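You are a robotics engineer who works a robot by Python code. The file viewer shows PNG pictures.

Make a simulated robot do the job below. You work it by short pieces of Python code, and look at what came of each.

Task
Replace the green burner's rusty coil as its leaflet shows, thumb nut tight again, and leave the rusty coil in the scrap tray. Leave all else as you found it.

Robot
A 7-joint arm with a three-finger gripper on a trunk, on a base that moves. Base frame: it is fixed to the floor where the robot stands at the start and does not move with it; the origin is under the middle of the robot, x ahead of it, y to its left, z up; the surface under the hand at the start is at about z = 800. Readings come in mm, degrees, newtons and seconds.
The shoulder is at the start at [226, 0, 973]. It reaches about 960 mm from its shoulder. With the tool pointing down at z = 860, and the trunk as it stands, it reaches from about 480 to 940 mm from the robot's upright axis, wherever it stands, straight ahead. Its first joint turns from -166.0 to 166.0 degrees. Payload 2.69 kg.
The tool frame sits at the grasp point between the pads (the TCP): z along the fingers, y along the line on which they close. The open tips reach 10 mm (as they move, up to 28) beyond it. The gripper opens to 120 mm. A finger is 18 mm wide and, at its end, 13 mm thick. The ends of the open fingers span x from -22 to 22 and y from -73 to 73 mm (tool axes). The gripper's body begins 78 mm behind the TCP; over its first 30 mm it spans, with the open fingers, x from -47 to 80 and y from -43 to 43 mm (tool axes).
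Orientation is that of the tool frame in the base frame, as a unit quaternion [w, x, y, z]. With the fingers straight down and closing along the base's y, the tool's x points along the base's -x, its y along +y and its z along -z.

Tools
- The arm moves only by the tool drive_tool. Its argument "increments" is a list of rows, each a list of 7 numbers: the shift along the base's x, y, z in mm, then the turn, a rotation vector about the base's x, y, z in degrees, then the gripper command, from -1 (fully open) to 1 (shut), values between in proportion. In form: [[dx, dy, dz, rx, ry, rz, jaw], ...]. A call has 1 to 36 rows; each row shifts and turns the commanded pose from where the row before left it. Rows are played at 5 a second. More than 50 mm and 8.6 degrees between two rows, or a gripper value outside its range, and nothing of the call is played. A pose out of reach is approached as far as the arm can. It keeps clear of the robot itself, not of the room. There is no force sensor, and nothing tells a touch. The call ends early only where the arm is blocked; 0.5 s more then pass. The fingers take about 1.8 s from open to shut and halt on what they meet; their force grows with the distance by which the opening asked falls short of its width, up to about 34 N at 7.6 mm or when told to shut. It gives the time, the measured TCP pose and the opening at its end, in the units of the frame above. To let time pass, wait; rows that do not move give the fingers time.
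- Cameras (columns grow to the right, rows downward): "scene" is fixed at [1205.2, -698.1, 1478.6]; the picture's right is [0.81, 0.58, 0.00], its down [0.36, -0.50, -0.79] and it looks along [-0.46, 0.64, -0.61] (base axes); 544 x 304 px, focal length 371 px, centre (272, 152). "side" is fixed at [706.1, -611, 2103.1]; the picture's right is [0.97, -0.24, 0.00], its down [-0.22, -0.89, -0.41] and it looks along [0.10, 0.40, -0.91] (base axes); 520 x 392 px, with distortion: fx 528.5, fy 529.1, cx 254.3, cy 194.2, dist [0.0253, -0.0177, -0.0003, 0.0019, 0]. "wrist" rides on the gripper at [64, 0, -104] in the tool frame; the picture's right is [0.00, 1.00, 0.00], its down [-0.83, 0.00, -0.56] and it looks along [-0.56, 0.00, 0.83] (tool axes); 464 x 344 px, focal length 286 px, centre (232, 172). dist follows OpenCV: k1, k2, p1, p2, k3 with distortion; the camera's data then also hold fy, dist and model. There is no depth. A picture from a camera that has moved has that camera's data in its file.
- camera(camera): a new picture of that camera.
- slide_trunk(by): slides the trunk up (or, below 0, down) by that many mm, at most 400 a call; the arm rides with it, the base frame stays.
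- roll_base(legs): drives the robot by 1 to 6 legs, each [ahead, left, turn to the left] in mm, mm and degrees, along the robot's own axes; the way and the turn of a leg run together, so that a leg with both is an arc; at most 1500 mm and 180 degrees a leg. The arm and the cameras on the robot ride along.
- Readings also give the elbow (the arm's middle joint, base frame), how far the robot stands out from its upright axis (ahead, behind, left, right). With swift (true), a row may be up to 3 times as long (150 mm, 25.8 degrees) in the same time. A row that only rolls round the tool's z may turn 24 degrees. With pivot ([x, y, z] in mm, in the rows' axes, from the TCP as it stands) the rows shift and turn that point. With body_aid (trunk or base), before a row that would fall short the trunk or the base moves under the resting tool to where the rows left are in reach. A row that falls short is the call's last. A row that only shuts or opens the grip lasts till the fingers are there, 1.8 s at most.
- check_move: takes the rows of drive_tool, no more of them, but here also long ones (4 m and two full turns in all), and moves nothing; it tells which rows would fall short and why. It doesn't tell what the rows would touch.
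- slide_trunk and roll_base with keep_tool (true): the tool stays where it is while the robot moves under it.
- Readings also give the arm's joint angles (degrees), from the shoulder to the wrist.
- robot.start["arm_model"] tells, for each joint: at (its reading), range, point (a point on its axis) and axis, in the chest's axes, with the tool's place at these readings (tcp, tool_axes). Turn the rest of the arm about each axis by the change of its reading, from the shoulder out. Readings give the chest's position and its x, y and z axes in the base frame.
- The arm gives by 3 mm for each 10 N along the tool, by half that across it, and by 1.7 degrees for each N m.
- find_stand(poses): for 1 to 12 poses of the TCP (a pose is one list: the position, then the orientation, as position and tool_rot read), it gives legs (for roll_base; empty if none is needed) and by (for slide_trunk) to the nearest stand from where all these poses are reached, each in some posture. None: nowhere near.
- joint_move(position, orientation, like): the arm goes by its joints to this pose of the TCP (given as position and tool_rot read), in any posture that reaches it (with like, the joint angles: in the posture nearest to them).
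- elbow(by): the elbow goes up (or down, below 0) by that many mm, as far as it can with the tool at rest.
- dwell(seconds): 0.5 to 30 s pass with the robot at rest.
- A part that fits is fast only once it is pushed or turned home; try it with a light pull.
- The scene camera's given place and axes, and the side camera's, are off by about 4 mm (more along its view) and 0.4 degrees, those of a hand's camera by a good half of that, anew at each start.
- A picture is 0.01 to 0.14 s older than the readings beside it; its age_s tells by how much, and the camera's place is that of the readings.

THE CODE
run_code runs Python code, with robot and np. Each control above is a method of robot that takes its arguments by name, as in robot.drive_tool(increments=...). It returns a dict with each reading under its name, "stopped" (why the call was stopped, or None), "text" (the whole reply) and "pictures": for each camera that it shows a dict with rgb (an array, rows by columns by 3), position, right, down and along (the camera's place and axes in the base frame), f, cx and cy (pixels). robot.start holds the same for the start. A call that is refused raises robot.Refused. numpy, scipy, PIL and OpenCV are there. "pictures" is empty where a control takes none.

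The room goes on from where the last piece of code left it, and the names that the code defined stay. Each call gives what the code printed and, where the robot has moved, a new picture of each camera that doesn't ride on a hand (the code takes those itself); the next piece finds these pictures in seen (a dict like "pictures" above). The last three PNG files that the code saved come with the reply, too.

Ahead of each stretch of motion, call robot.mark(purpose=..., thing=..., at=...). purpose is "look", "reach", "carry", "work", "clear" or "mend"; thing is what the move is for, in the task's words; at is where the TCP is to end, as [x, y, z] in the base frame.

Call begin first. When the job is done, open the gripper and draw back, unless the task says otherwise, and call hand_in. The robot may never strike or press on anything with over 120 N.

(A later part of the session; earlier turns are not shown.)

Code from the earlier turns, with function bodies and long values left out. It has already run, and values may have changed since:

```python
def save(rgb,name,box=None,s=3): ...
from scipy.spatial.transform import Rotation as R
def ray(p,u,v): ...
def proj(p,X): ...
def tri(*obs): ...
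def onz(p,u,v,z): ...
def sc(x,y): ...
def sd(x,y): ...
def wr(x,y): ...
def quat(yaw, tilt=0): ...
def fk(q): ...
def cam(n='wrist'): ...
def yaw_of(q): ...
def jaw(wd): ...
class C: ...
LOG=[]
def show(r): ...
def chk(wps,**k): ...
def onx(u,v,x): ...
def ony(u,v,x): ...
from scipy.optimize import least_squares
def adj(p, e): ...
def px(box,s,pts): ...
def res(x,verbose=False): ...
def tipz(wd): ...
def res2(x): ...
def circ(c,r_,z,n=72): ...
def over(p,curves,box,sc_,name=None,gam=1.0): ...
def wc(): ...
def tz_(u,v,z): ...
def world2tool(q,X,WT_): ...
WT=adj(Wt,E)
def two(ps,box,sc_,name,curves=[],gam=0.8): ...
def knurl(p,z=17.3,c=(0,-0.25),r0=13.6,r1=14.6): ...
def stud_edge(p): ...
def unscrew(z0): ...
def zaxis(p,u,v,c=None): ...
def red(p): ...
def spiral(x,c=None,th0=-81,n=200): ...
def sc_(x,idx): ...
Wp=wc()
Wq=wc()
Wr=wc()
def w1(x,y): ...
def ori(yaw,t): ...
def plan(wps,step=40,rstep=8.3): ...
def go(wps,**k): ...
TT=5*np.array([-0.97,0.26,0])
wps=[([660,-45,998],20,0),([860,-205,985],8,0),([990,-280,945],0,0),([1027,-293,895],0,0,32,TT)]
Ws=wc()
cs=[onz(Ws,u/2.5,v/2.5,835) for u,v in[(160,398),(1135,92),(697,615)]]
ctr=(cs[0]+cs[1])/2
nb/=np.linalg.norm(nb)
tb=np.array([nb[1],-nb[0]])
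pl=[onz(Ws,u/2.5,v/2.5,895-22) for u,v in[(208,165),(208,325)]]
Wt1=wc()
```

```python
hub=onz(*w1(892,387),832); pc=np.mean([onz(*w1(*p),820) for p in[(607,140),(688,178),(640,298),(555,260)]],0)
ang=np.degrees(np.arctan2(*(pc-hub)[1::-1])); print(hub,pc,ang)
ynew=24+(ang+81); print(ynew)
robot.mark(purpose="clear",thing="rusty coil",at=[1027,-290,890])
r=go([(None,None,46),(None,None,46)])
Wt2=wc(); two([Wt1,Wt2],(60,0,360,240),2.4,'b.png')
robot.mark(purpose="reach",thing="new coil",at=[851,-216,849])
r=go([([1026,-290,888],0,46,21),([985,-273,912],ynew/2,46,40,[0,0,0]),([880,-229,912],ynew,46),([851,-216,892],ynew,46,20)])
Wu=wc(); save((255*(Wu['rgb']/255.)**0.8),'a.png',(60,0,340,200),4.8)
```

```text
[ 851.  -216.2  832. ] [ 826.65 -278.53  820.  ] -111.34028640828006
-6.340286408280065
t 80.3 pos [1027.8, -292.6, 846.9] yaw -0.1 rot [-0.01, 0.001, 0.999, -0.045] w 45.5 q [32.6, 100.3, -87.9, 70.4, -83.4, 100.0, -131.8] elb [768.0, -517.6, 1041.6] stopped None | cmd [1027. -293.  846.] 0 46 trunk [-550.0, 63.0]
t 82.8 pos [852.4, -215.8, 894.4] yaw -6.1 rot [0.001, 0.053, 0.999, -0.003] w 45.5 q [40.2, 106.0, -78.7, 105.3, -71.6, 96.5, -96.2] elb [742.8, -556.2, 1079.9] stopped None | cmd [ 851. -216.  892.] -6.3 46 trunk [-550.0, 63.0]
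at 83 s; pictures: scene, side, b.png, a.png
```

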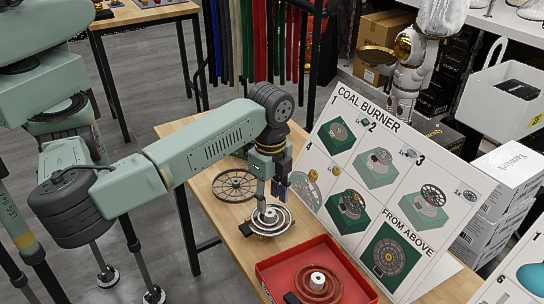

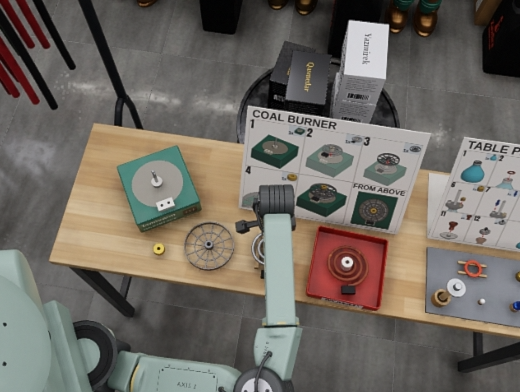

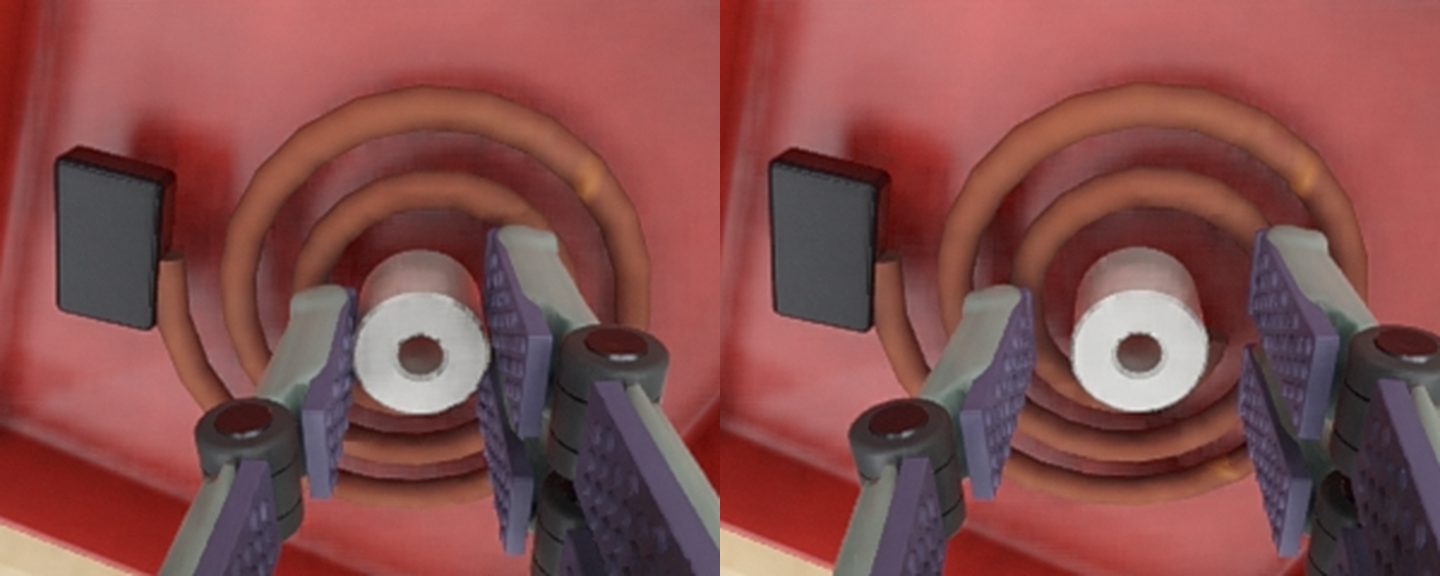

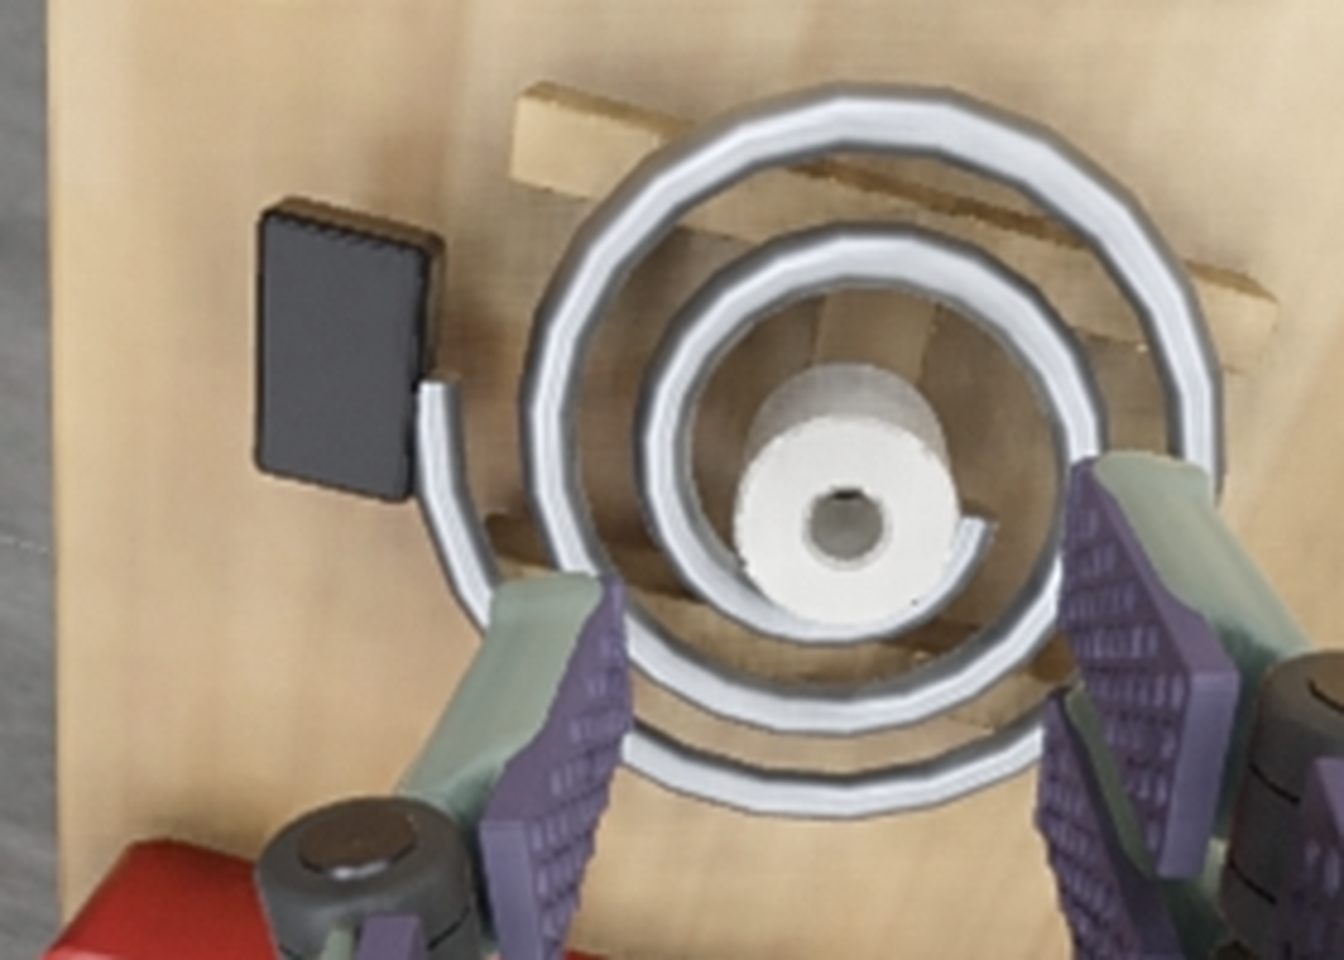

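```python
ref=px((60,20),5.5,{'hub':(965,703),'TL':(128,258),'TR':(368,322),'BR':(345,645),'BL':(130,592),'end':(393,480)})
zs={'hub':17.6,'TL':28.6,'TR':28.6,'BR':28.6,'BL':28.6,'end':29.6}
MOD={k:tz_(*ref[k],zs[k]) for k in ref}; print(MOD)
def fitcoil(obs):
    def f(x):
        Rm=R.from_euler('z',x[3],degrees=True)
        return np.concatenate([proj(WT,Rm.apply(MOD[k])+x[:3])[0]-obs[k] for k in obs])
    o=least_squares(f,np.zeros(4)); print('shift in tool frame, turn about tool z',o.x,'res',o.fun); return o.x
xu=fitcoil(px((60,0),4.8,{'hub':(848,526),'TL':(259,212),'TR':(430,258),'BR':(405,500),'BL':(254,466),'end':(438,382)}))
print(tri(w1(892,387),(Wu,60+848/4.8,526/4.8)))
def t2w(v,yaw): return R.from_euler('z',yaw,degrees=True).apply(np.array(v)*[-1,1,-1])
print(C.p+t2w(xu[:3],C.yaw), np.array(r['position'])+t2w(xu[:3],C.yaw), C.yaw-xu[3])
```

```text
{'hub': array([-0.77,  0.24, 17.6 ]), 'TL': array([ 34.75, -68.85,  28.6 ]), 'TR': array([ 29.58, -50.14,  28.6 ]), 'BR': array([ -0.71, -58.51,  28.6 ]), 'BL': array([  4.75, -77.35,  28.6 ]), 'end': array([ 15.29, -51.12,  29.6 ])}
shift in tool frame, turn about tool z [ 3.43  1.14 40.82 -1.04] res [ 0.19  0.19  0.36  0.63 -0.75  0.13 -0.11  0.46 -0.28 -0.37  0.6  -1.08]
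(array([ 850.9, -216. ,  832.3]), [0.2, 0.2])
[ 847.71 -214.48  851.18] [ 849.11 -214.28  853.58] -5.304160590424165
at 83 s; pictures: none, as the robot has not moved
```

```python
r=go([([849,-215,864],-5.5,44,15)])
Wv=wc(); save((255*(Wv['rgb']/255.)**0.7),'a.png',(60,20,300,220),5.5)
```

```text
t 83.8 pos [850.0, -214.9, 866.0] yaw -5.5 rot [-0.001, 0.048, 0.999, -0.001] w 43.6 q [40.4, 103.9, -81.0, 107.3, -74.0, 94.3, -95.9] elb [746.4, -561.5, 1066.9] stopped None | cmd [ 849. -215.  864.] -5.5 44 trunk [-550.0, 63.0]
at 84 s; pictures: scene, side, a.png
```

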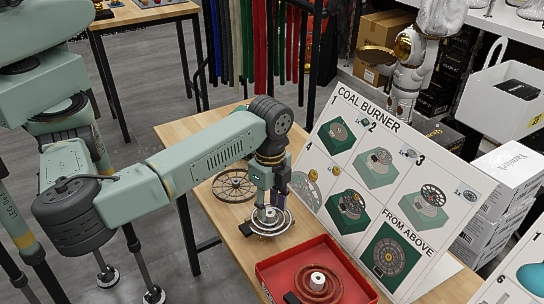

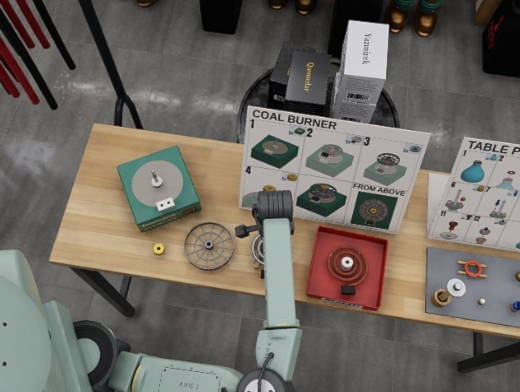

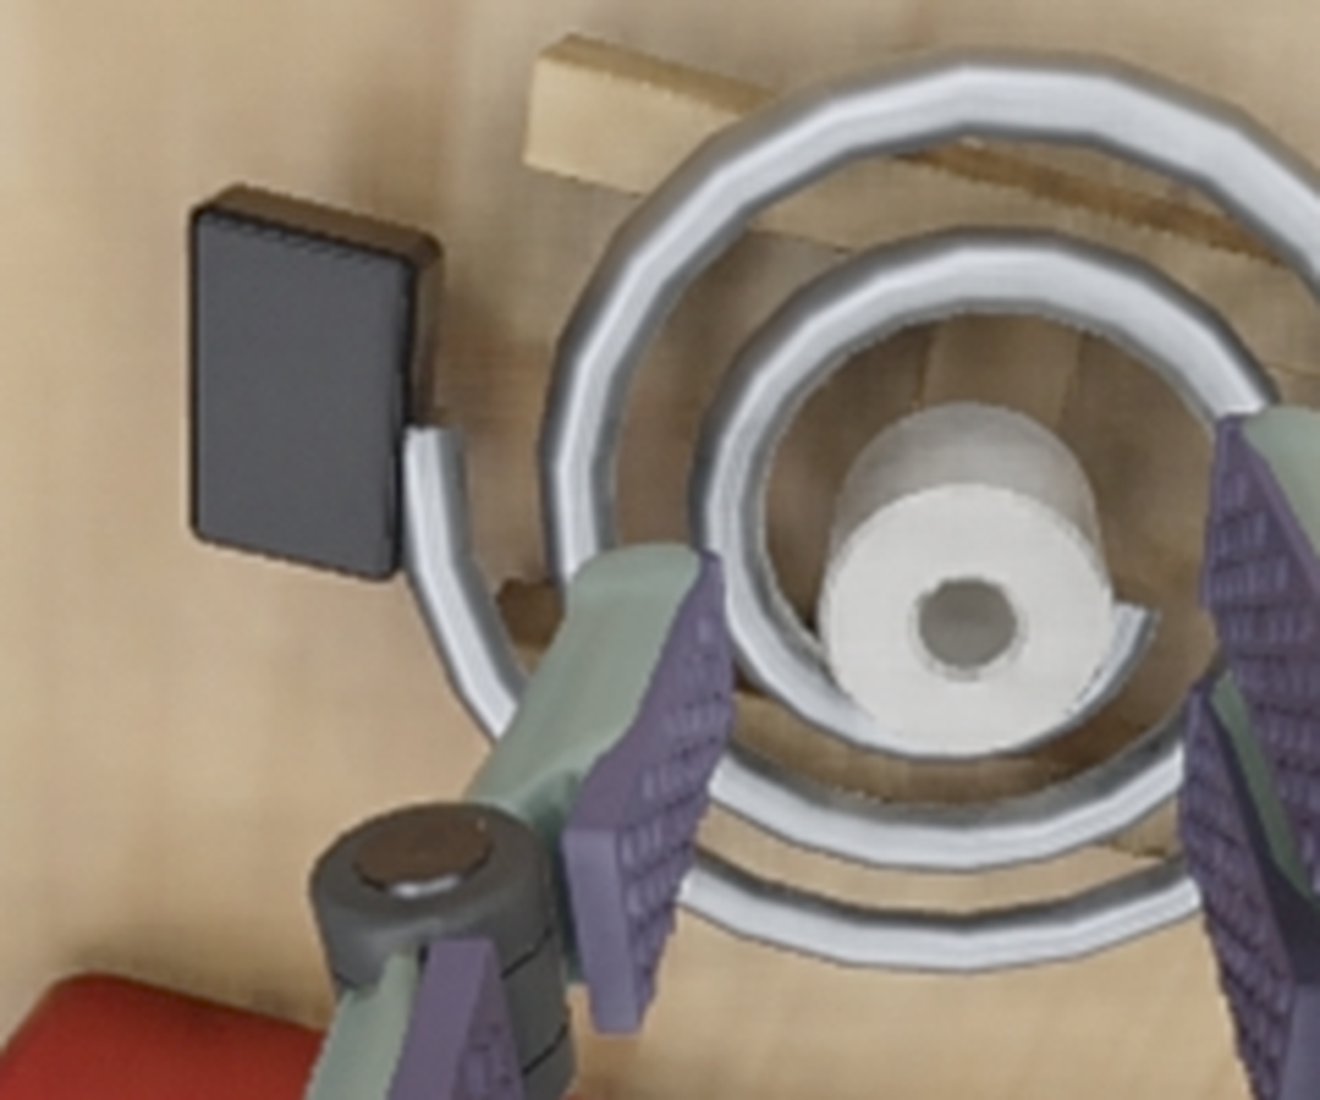

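```python
xv=fitcoil(px((60,20),5.5,{'hub':(967,625),'TL':(192,208),'TR':(415,265),'BR':(392,582),'BL':(192,532),'end':(435,428)}))
print(C.p+t2w(xv[:3],C.yaw), np.array(r['position'])+t2w(xv[:3],C.yaw), C.yaw-xv[3])
# spiral in the tool frame, for both pictures
def spiral_t(x,dz=0):
    t=np.linspace(0,2.5,120); rr=55.6-14.9*t; a=np.radians(-75-360*t)
    X=np.stack([rr*np.cos(a)+MOD['hub'][0],rr*np.sin(a)+MOD['hub'][1],np.full(120,33.3)],1)
    return R.from_euler('z',x[3],degrees=True).apply(X)+x[:3]
def hub_t(x): return R.from_euler('z',x[3],degrees=True).apply(circ(MOD['hub'],14,17.6,36))+x[:3]
def plug_t(x):
    q=[MOD[k] for k in('TL','TR','BR','BL','TL')]; X=np.concatenate([np.linspace(a,b,8) for a,b in zip(q,q[1:])]); return R.from_euler('z',x[3],degrees=True).apply(X)+x[:3]
def T_(p): q=dict(WT); q['rgb']=p['rgb']; return q
z4=np.zeros(4)
over(T_(Wp),[spiral_t(z4),hub_t(z4),plug_t(z4)],(70,20,350,220),4.8,'a.png',0.7)
over(T_(Wv),[spiral_t(xv),hub_t(xv),plug_t(xv)],(70,20,350,220),4.8,'b.png',0.7)
```

```text
shift in tool frame, turn about tool z [ 1.31  0.63 12.86 -0.43] res [ 0.67  0.05  0.08  0.78 -0.18  1.08 -0.36 -0.48 -0.39 -0.39  0.15 -1.2 ]
[ 847.75 -214.24  851.14] [ 848.75 -214.14  853.14] -5.07160864763568
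at 84 s; pictures: a.png, b.png
```

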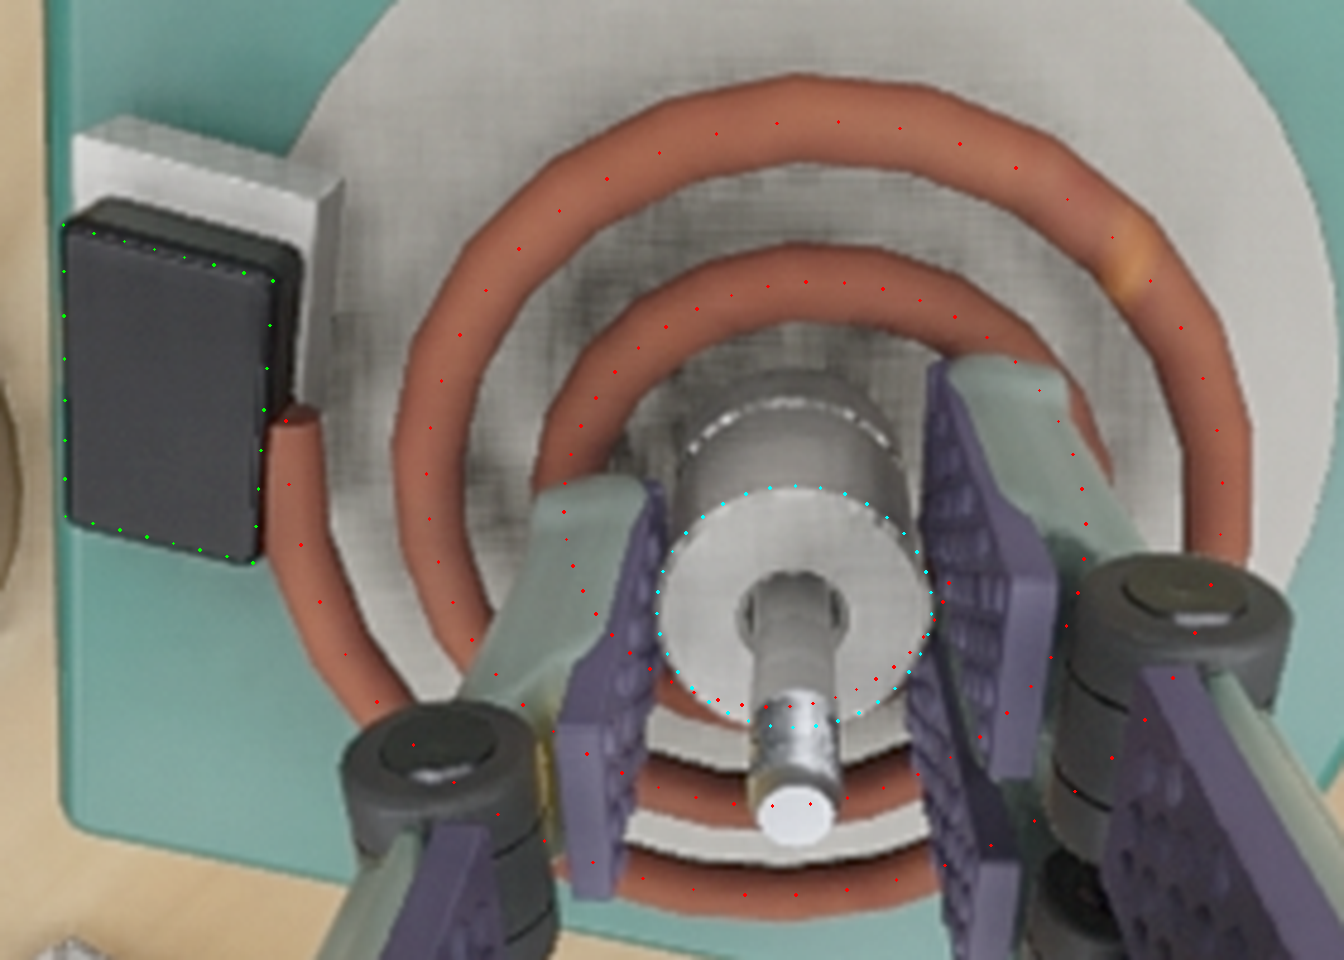

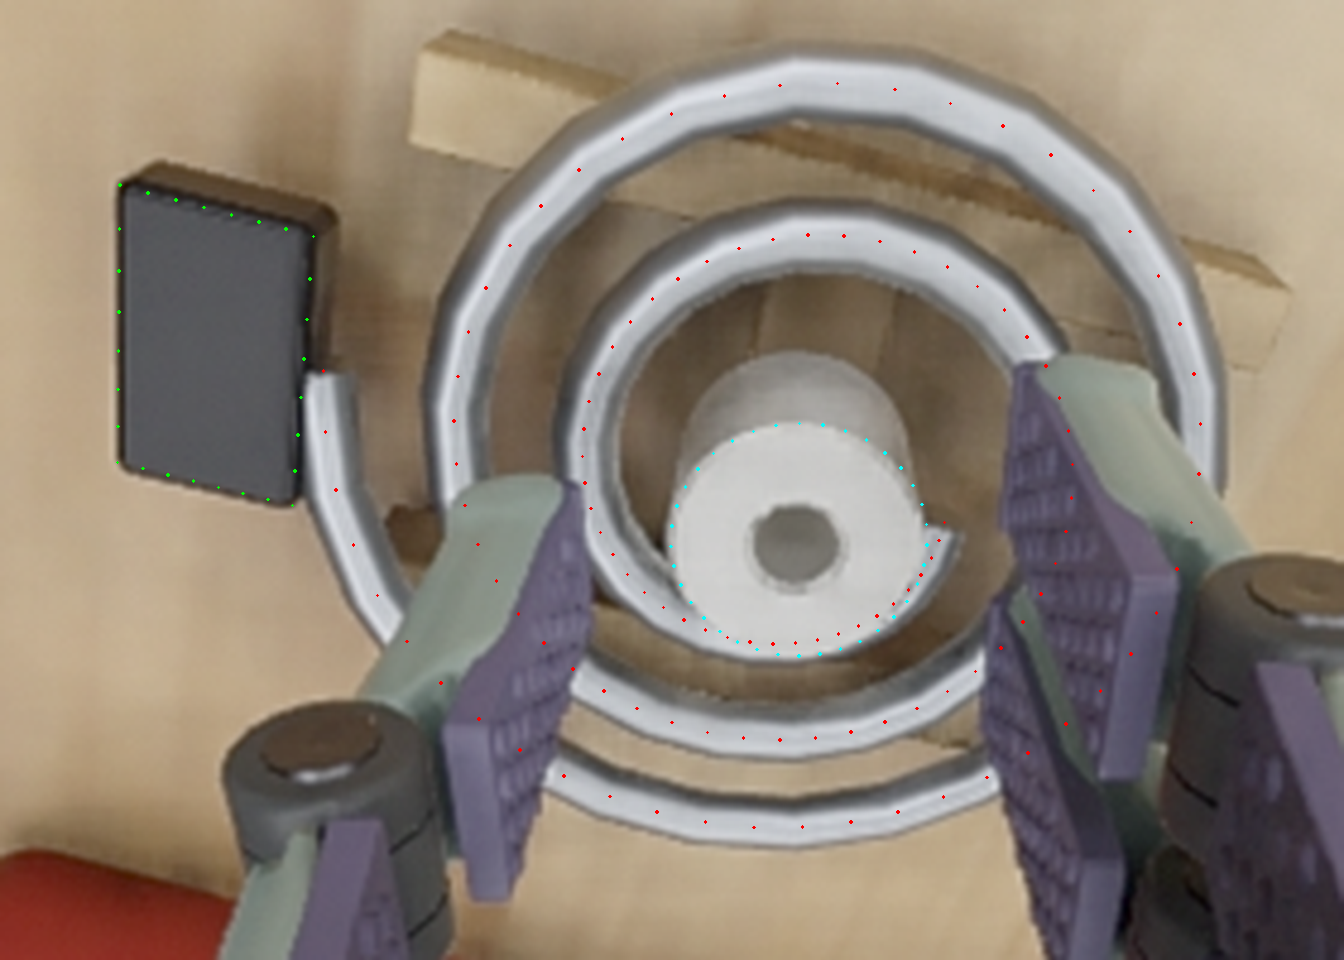

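```python
r=go([([848.1,-214.5,851.2],-5.1,42,6.5)])
Ww=wc()
r=go([(None,None,0)])
Wx=wc()
ims=[over(T_(p),[spiral_t(z4),hub_t(z4),plug_t(z4)],(70,20,350,220),4.8,n,0.7) for p,n in((Ww,'a.png'),(Wx,'b.png'))]
```

```text
t 84.8 pos [848.9, -214.4, 852.9] yaw -4.9 rot [-0.001, 0.043, 0.999, 0.0] w 42.0 q [40.4, 103.0, -82.2, 108.0, -75.1, 93.4, -96.0] elb [748.4, -559.2, 1058.1] stopped None | cmd [ 848.1 -214.5  851.2] -5.1 42 trunk [-550.0, 63.0]
t 85.8 pos [848.4, -214.7, 853.0] yaw -4.9 rot [-0.001, 0.043, 0.999, 0.0] w 27.4 q [40.5, 103.0, -82.1, 108.1, -75.1, 93.4, -95.9] elb [746.7, -563.5, 1056.2] stopped None | cmd [ 848.1 -214.5  851.2] -5.1 0 trunk [-550.0, 63.0]
at 86 s; pictures: scene, side, a.png, b.png
```

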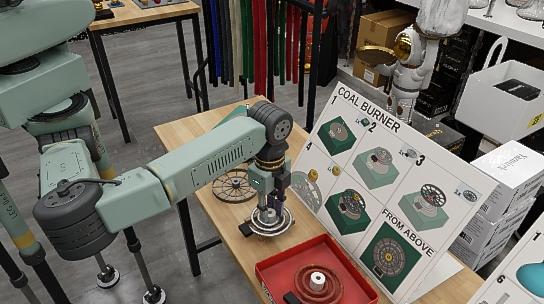

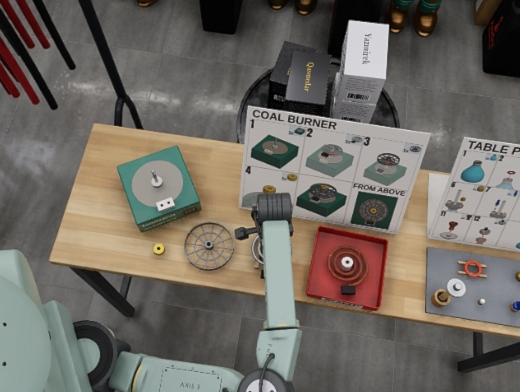

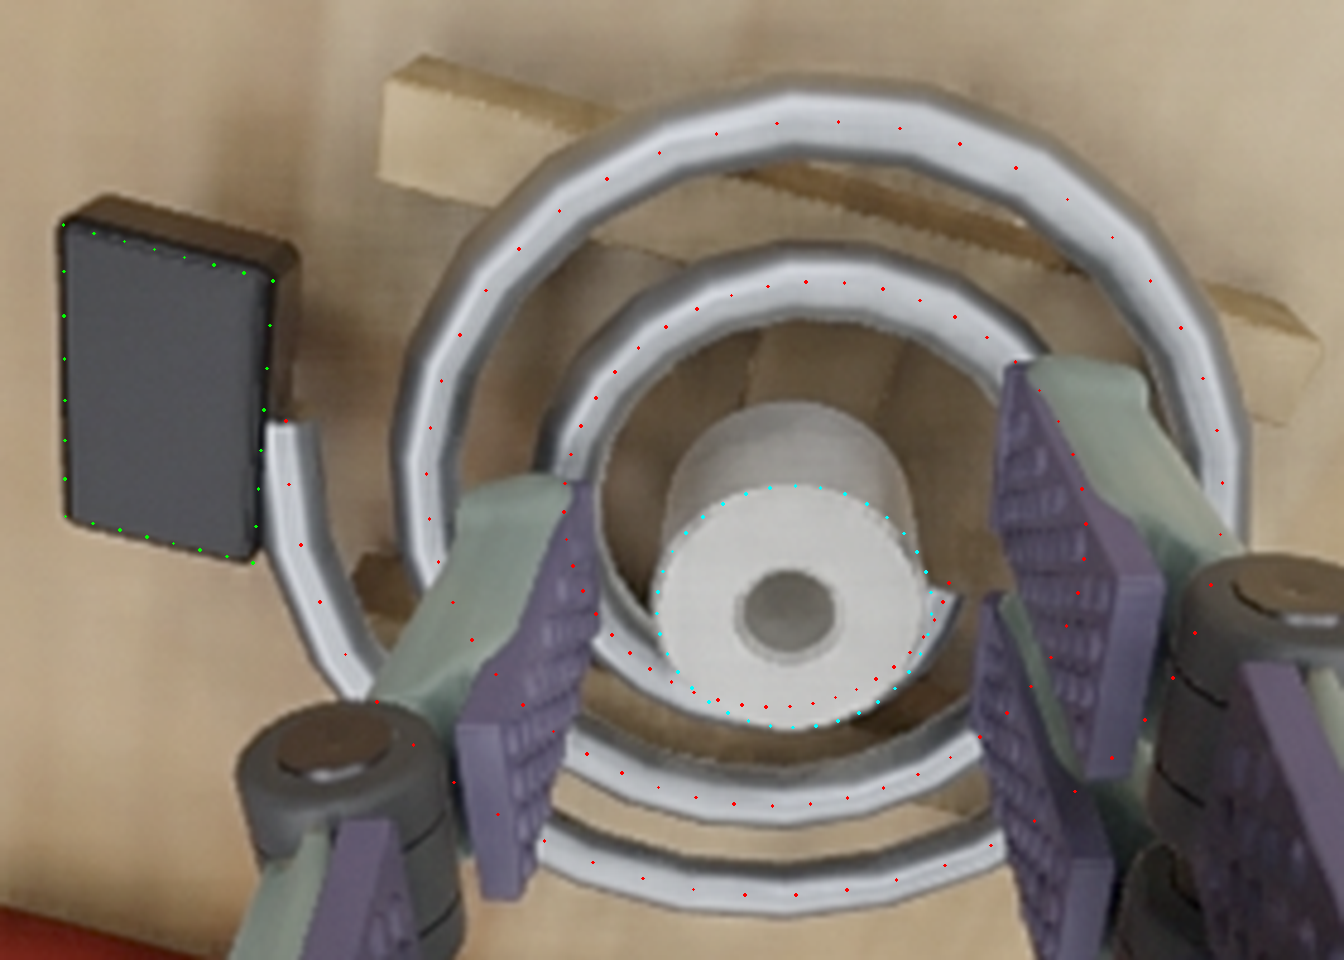

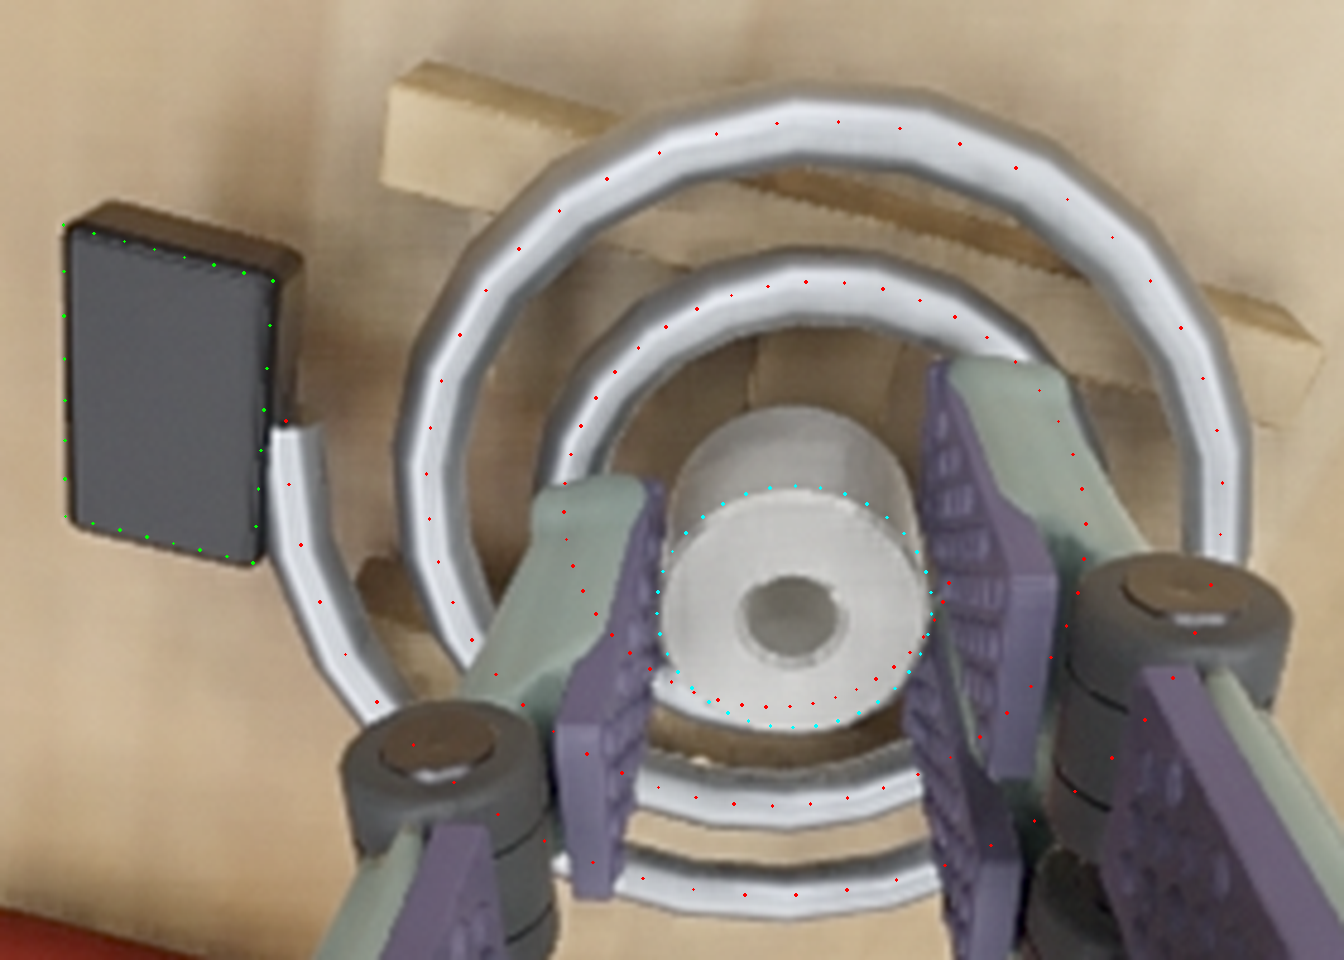

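```python
robot.mark(purpose="carry",thing="new coil",at=[604.5,9.2,920])
r=go([([848.1,-214.5,866],-5.1,0,8),([845,-212,910],-5.1,0,25),([795,-168,975],3,0),([690,-68,1000],16,0),([618,-3,1000],24,0,36),([604.5,9.2,992],24,0,10)])
Wy=wc()
over(T_(Wy),[spiral_t(z4),hub_t(z4),plug_t(z4)],(60,0,300,200),5.5,'a.png',0.7)
```

```text
t 89.4 pos [604.5, 10.1, 991.3] yaw 23.9 rot [-0.001, -0.207, 0.978, -0.001] w 27.4 q [-1.5, 116.1, -73.2, 98.3, -61.2, 101.2, -87.2] elb [732.9, -318.9, 1139.7] stopped None | cmd [604.5   9.2 992. ] 24 0 trunk [-550.0, 63.0]
at 89 s; pictures: scene, side, a.png
```

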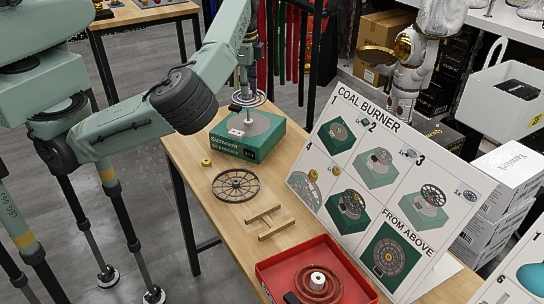

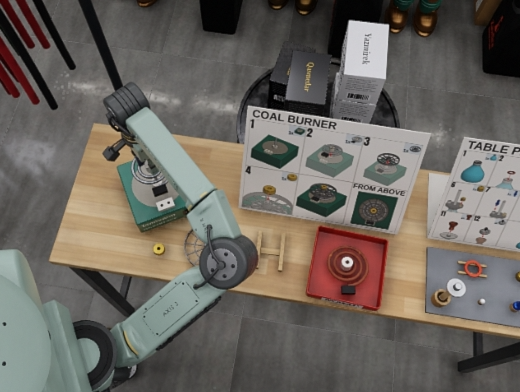

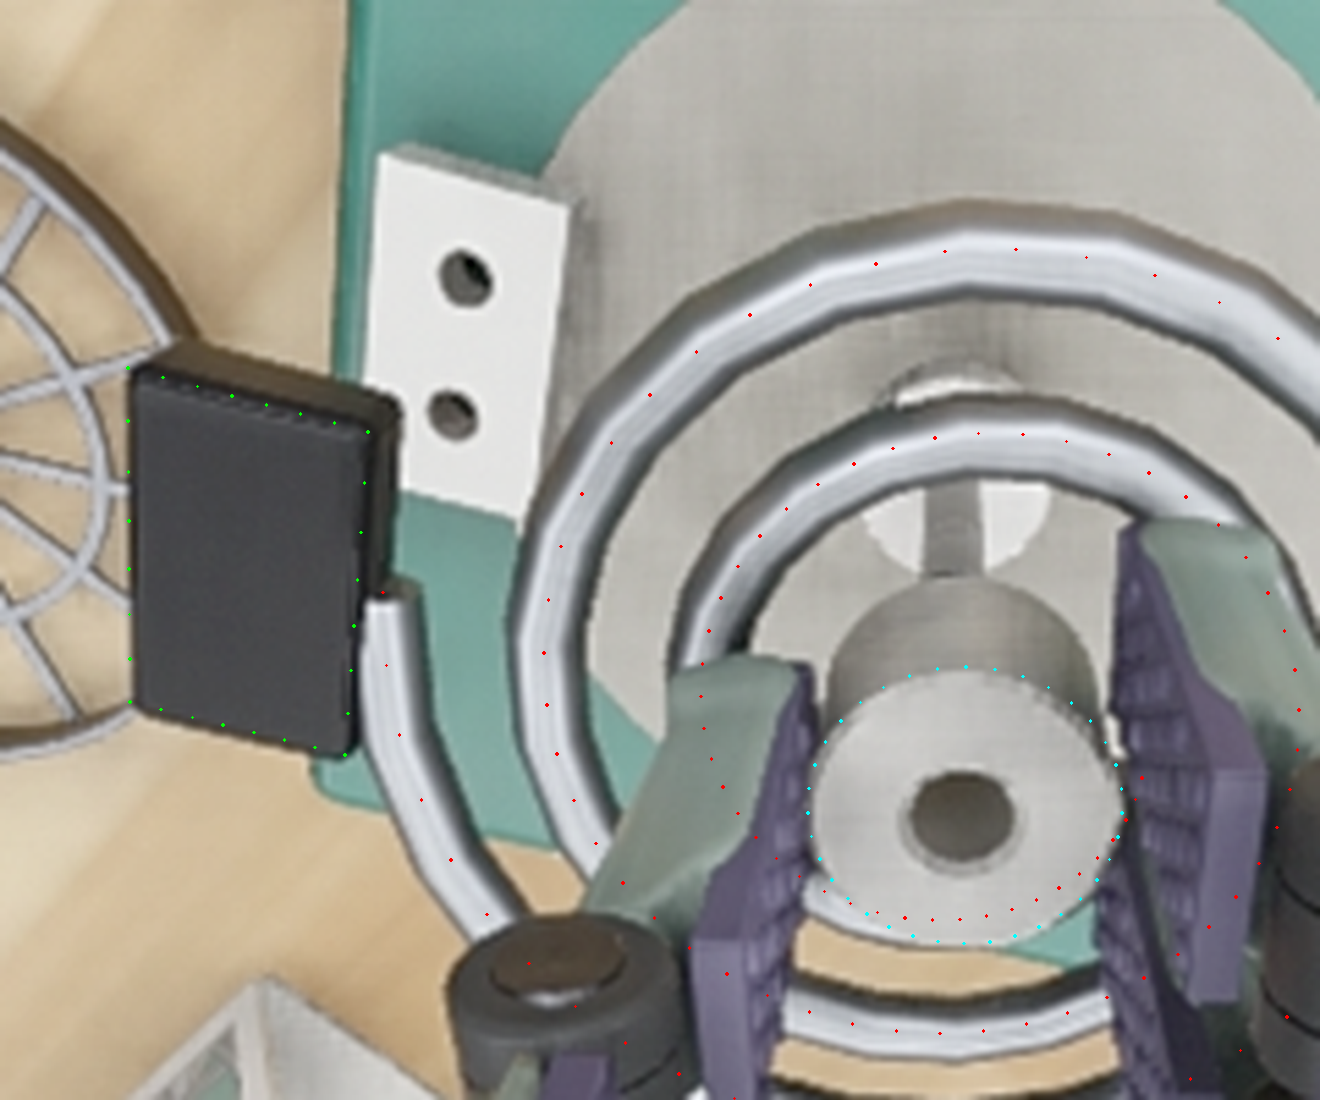

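```python
# burner features in the tool frame of the seated reference
BM={'s1':tz_(60+138/5.5,20+155/5.5,38.6),'s2':tz_(60+418/5.5,20+230/5.5,38.6),'c':tz_(60+135/5.5,20+940/5.5,54.6)}
print(BM)
def fitb(obs,dz):
    def f(x):
        Rm=R.from_euler('z',x[3],degrees=True)
        return np.r_[np.concatenate([proj(WT,Rm.apply(BM[k])+x[:3])[0]-obs[k] for k in obs])/0.4,(x[2]-dz)/1.0]
    o=least_squares(f,[0,0,dz,0]); print(o.x,'res',o.fun); return o.x
fitb(px((60,0),5.5,{'s1':(390,158),'s2':(580,212),'c':(322,795)}),72)
fitb(px((60,0),5.5,{'s1':(379,153),'s2':(571,207),'c':(316,797)}),70.5)
print(proj(WT,[[-0.77,0.24,95],[-0.77,0.24,110]]), 60+960/5.5, 60+952/5.5)
two([Wr,Wy],(205,55,265,125),12,'a.png',gam=0.8)
```

```text
{'s1': array([ 40.82, -70.58,  38.6 ]), 's2': array([ 34.72, -47.78,  38.6 ]), 'c': array([ -56.18, -105.58,   54.6 ])}
[-0.76  0.33 71.01 -0.09] res [-0.44  0.34  0.15  0.29  0.39 -1.04 -0.99]
[ 0.28 -0.21 69.34 -0.33] res [-0.46  0.45  0.15  0.27  0.43 -1.19 -1.16]
[[234.54  95.08]
 [234.43  88.48]] 234.54545454545453 233.0909090909091
at 89 s; pictures: a.png
```

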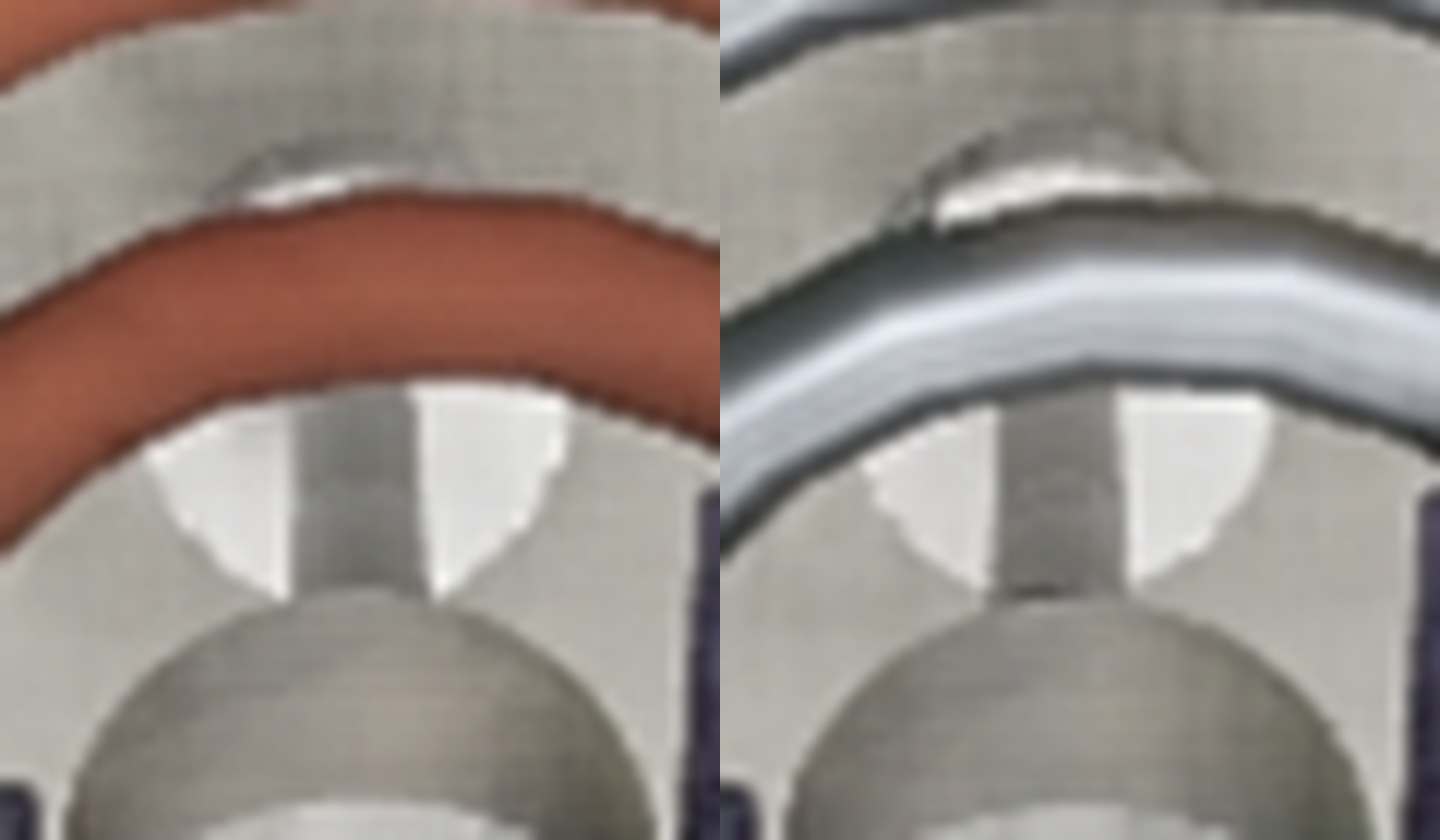

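```python
r=go([([604.4,8.4,984],24.2,0,8),([604.4,8.4,970],24.2,0,4.7),([604.5,8.6,938],24.2,0,11)])
Wz=wc()
over(T_(Wz),[spiral_t(z4),hub_t(z4),plug_t(z4)],(60,20,300,220),5.5,'a.png',0.7)
over(T_(Wq),[spiral_t(z4),hub_t(z4),plug_t(z4)],(60,20,300,220),5.5,'b.png',0.7)
```

```text
t 91.4 pos [605.8, 7.5, 939.5] yaw 24.5 rot [-0.001, -0.212, 0.977, 0.001] w 27.4 q [-0.4, 112.2, -76.6, 103.9, -65.0, 96.6, -85.8] elb [747.9, -320.3, 1117.4] stopped None | cmd [604.5   8.6 938. ] 24.2 0 trunk [-550.0, 63.0]
at 91 s; pictures: scene, side, a.png, b.png
```

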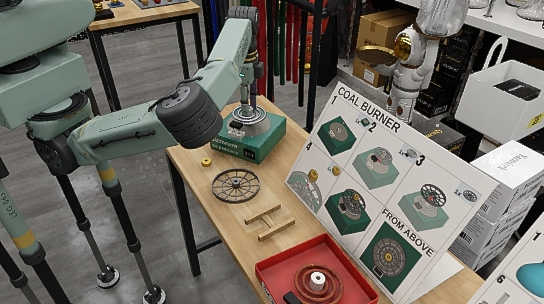

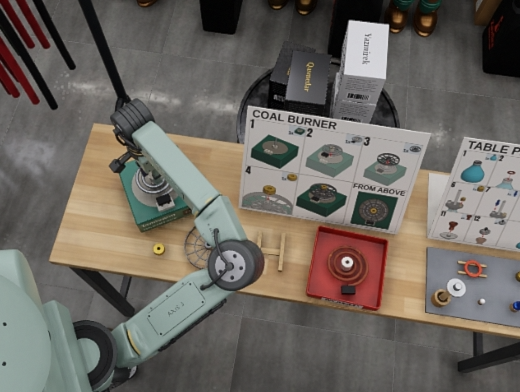

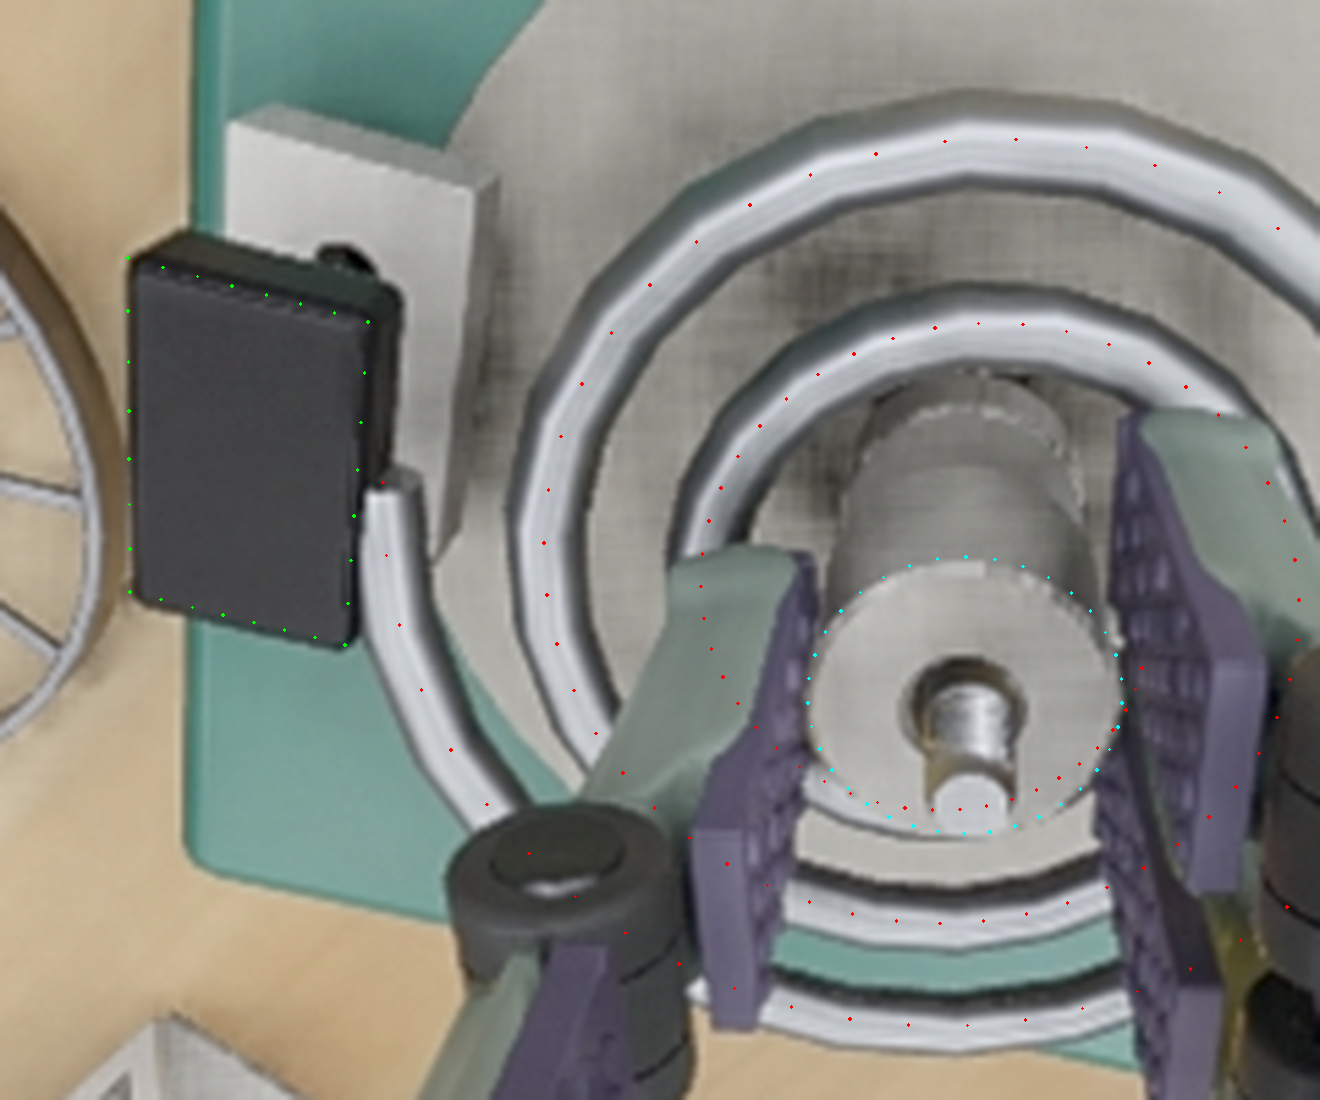

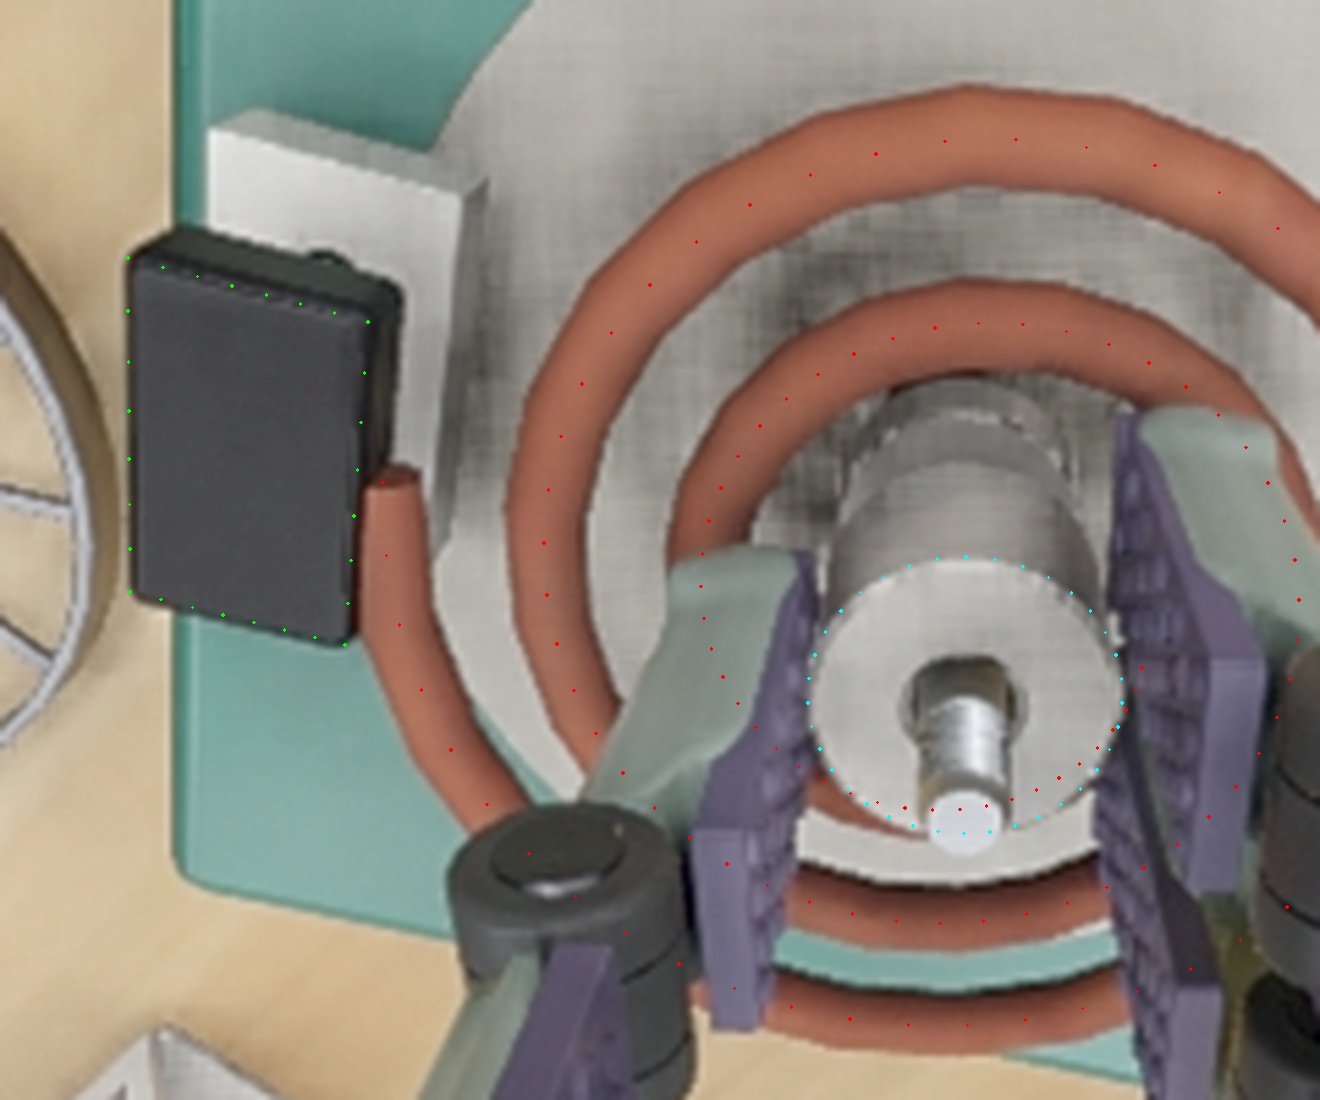

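```python
xq=fitb(px((60,20),5.5,{'s1':(210,130),'s2':(461,203),'c':(180,878)}),14.5)
xz=fitb(px((60,20),5.5,{'s1':(228,124),'s2':(473,196),'c':(190,865)}),17.7)
```

```text
[-0.96 -0.07 14.6   0.25] res [-0.88  0.72  0.97 -0.48 -0.09 -0.34  0.1 ]
[-1.12  0.26 17.67  0.39] res [-1.22  0.66  1.22 -0.27  0.03 -0.57 -0.03]
at 91 s; pictures: none, as the robot has not moved
```

```python
robot.mark(purpose="work",thing="new coil (press home)",at=[604.3,9.1,920])
r=go([([604.3,9.1,934],24.05,0,4),([604.3,9.1,918],24.05,0,3.3)])
Xa=wc()
over(T_(Xa),[spiral_t(z4),hub_t(z4),plug_t(z4)],(60,20,300,220),5.5,'a.png',0.7)
```

```text
t 93.3 pos [604.2, 9.0, 920.1] yaw 24.5 rot [0.0, -0.212, 0.977, 0.001] w 27.4 q [-0.4, 111.0, -78.2, 105.3, -66.6, 95.1, -85.4] elb [749.7, -319.6, 1110.0] stopped None | cmd [604.3   9.1 918. ] 24.1 0 trunk [-550.0, 63.0]
at 93 s; pictures: scene, side, a.png
```

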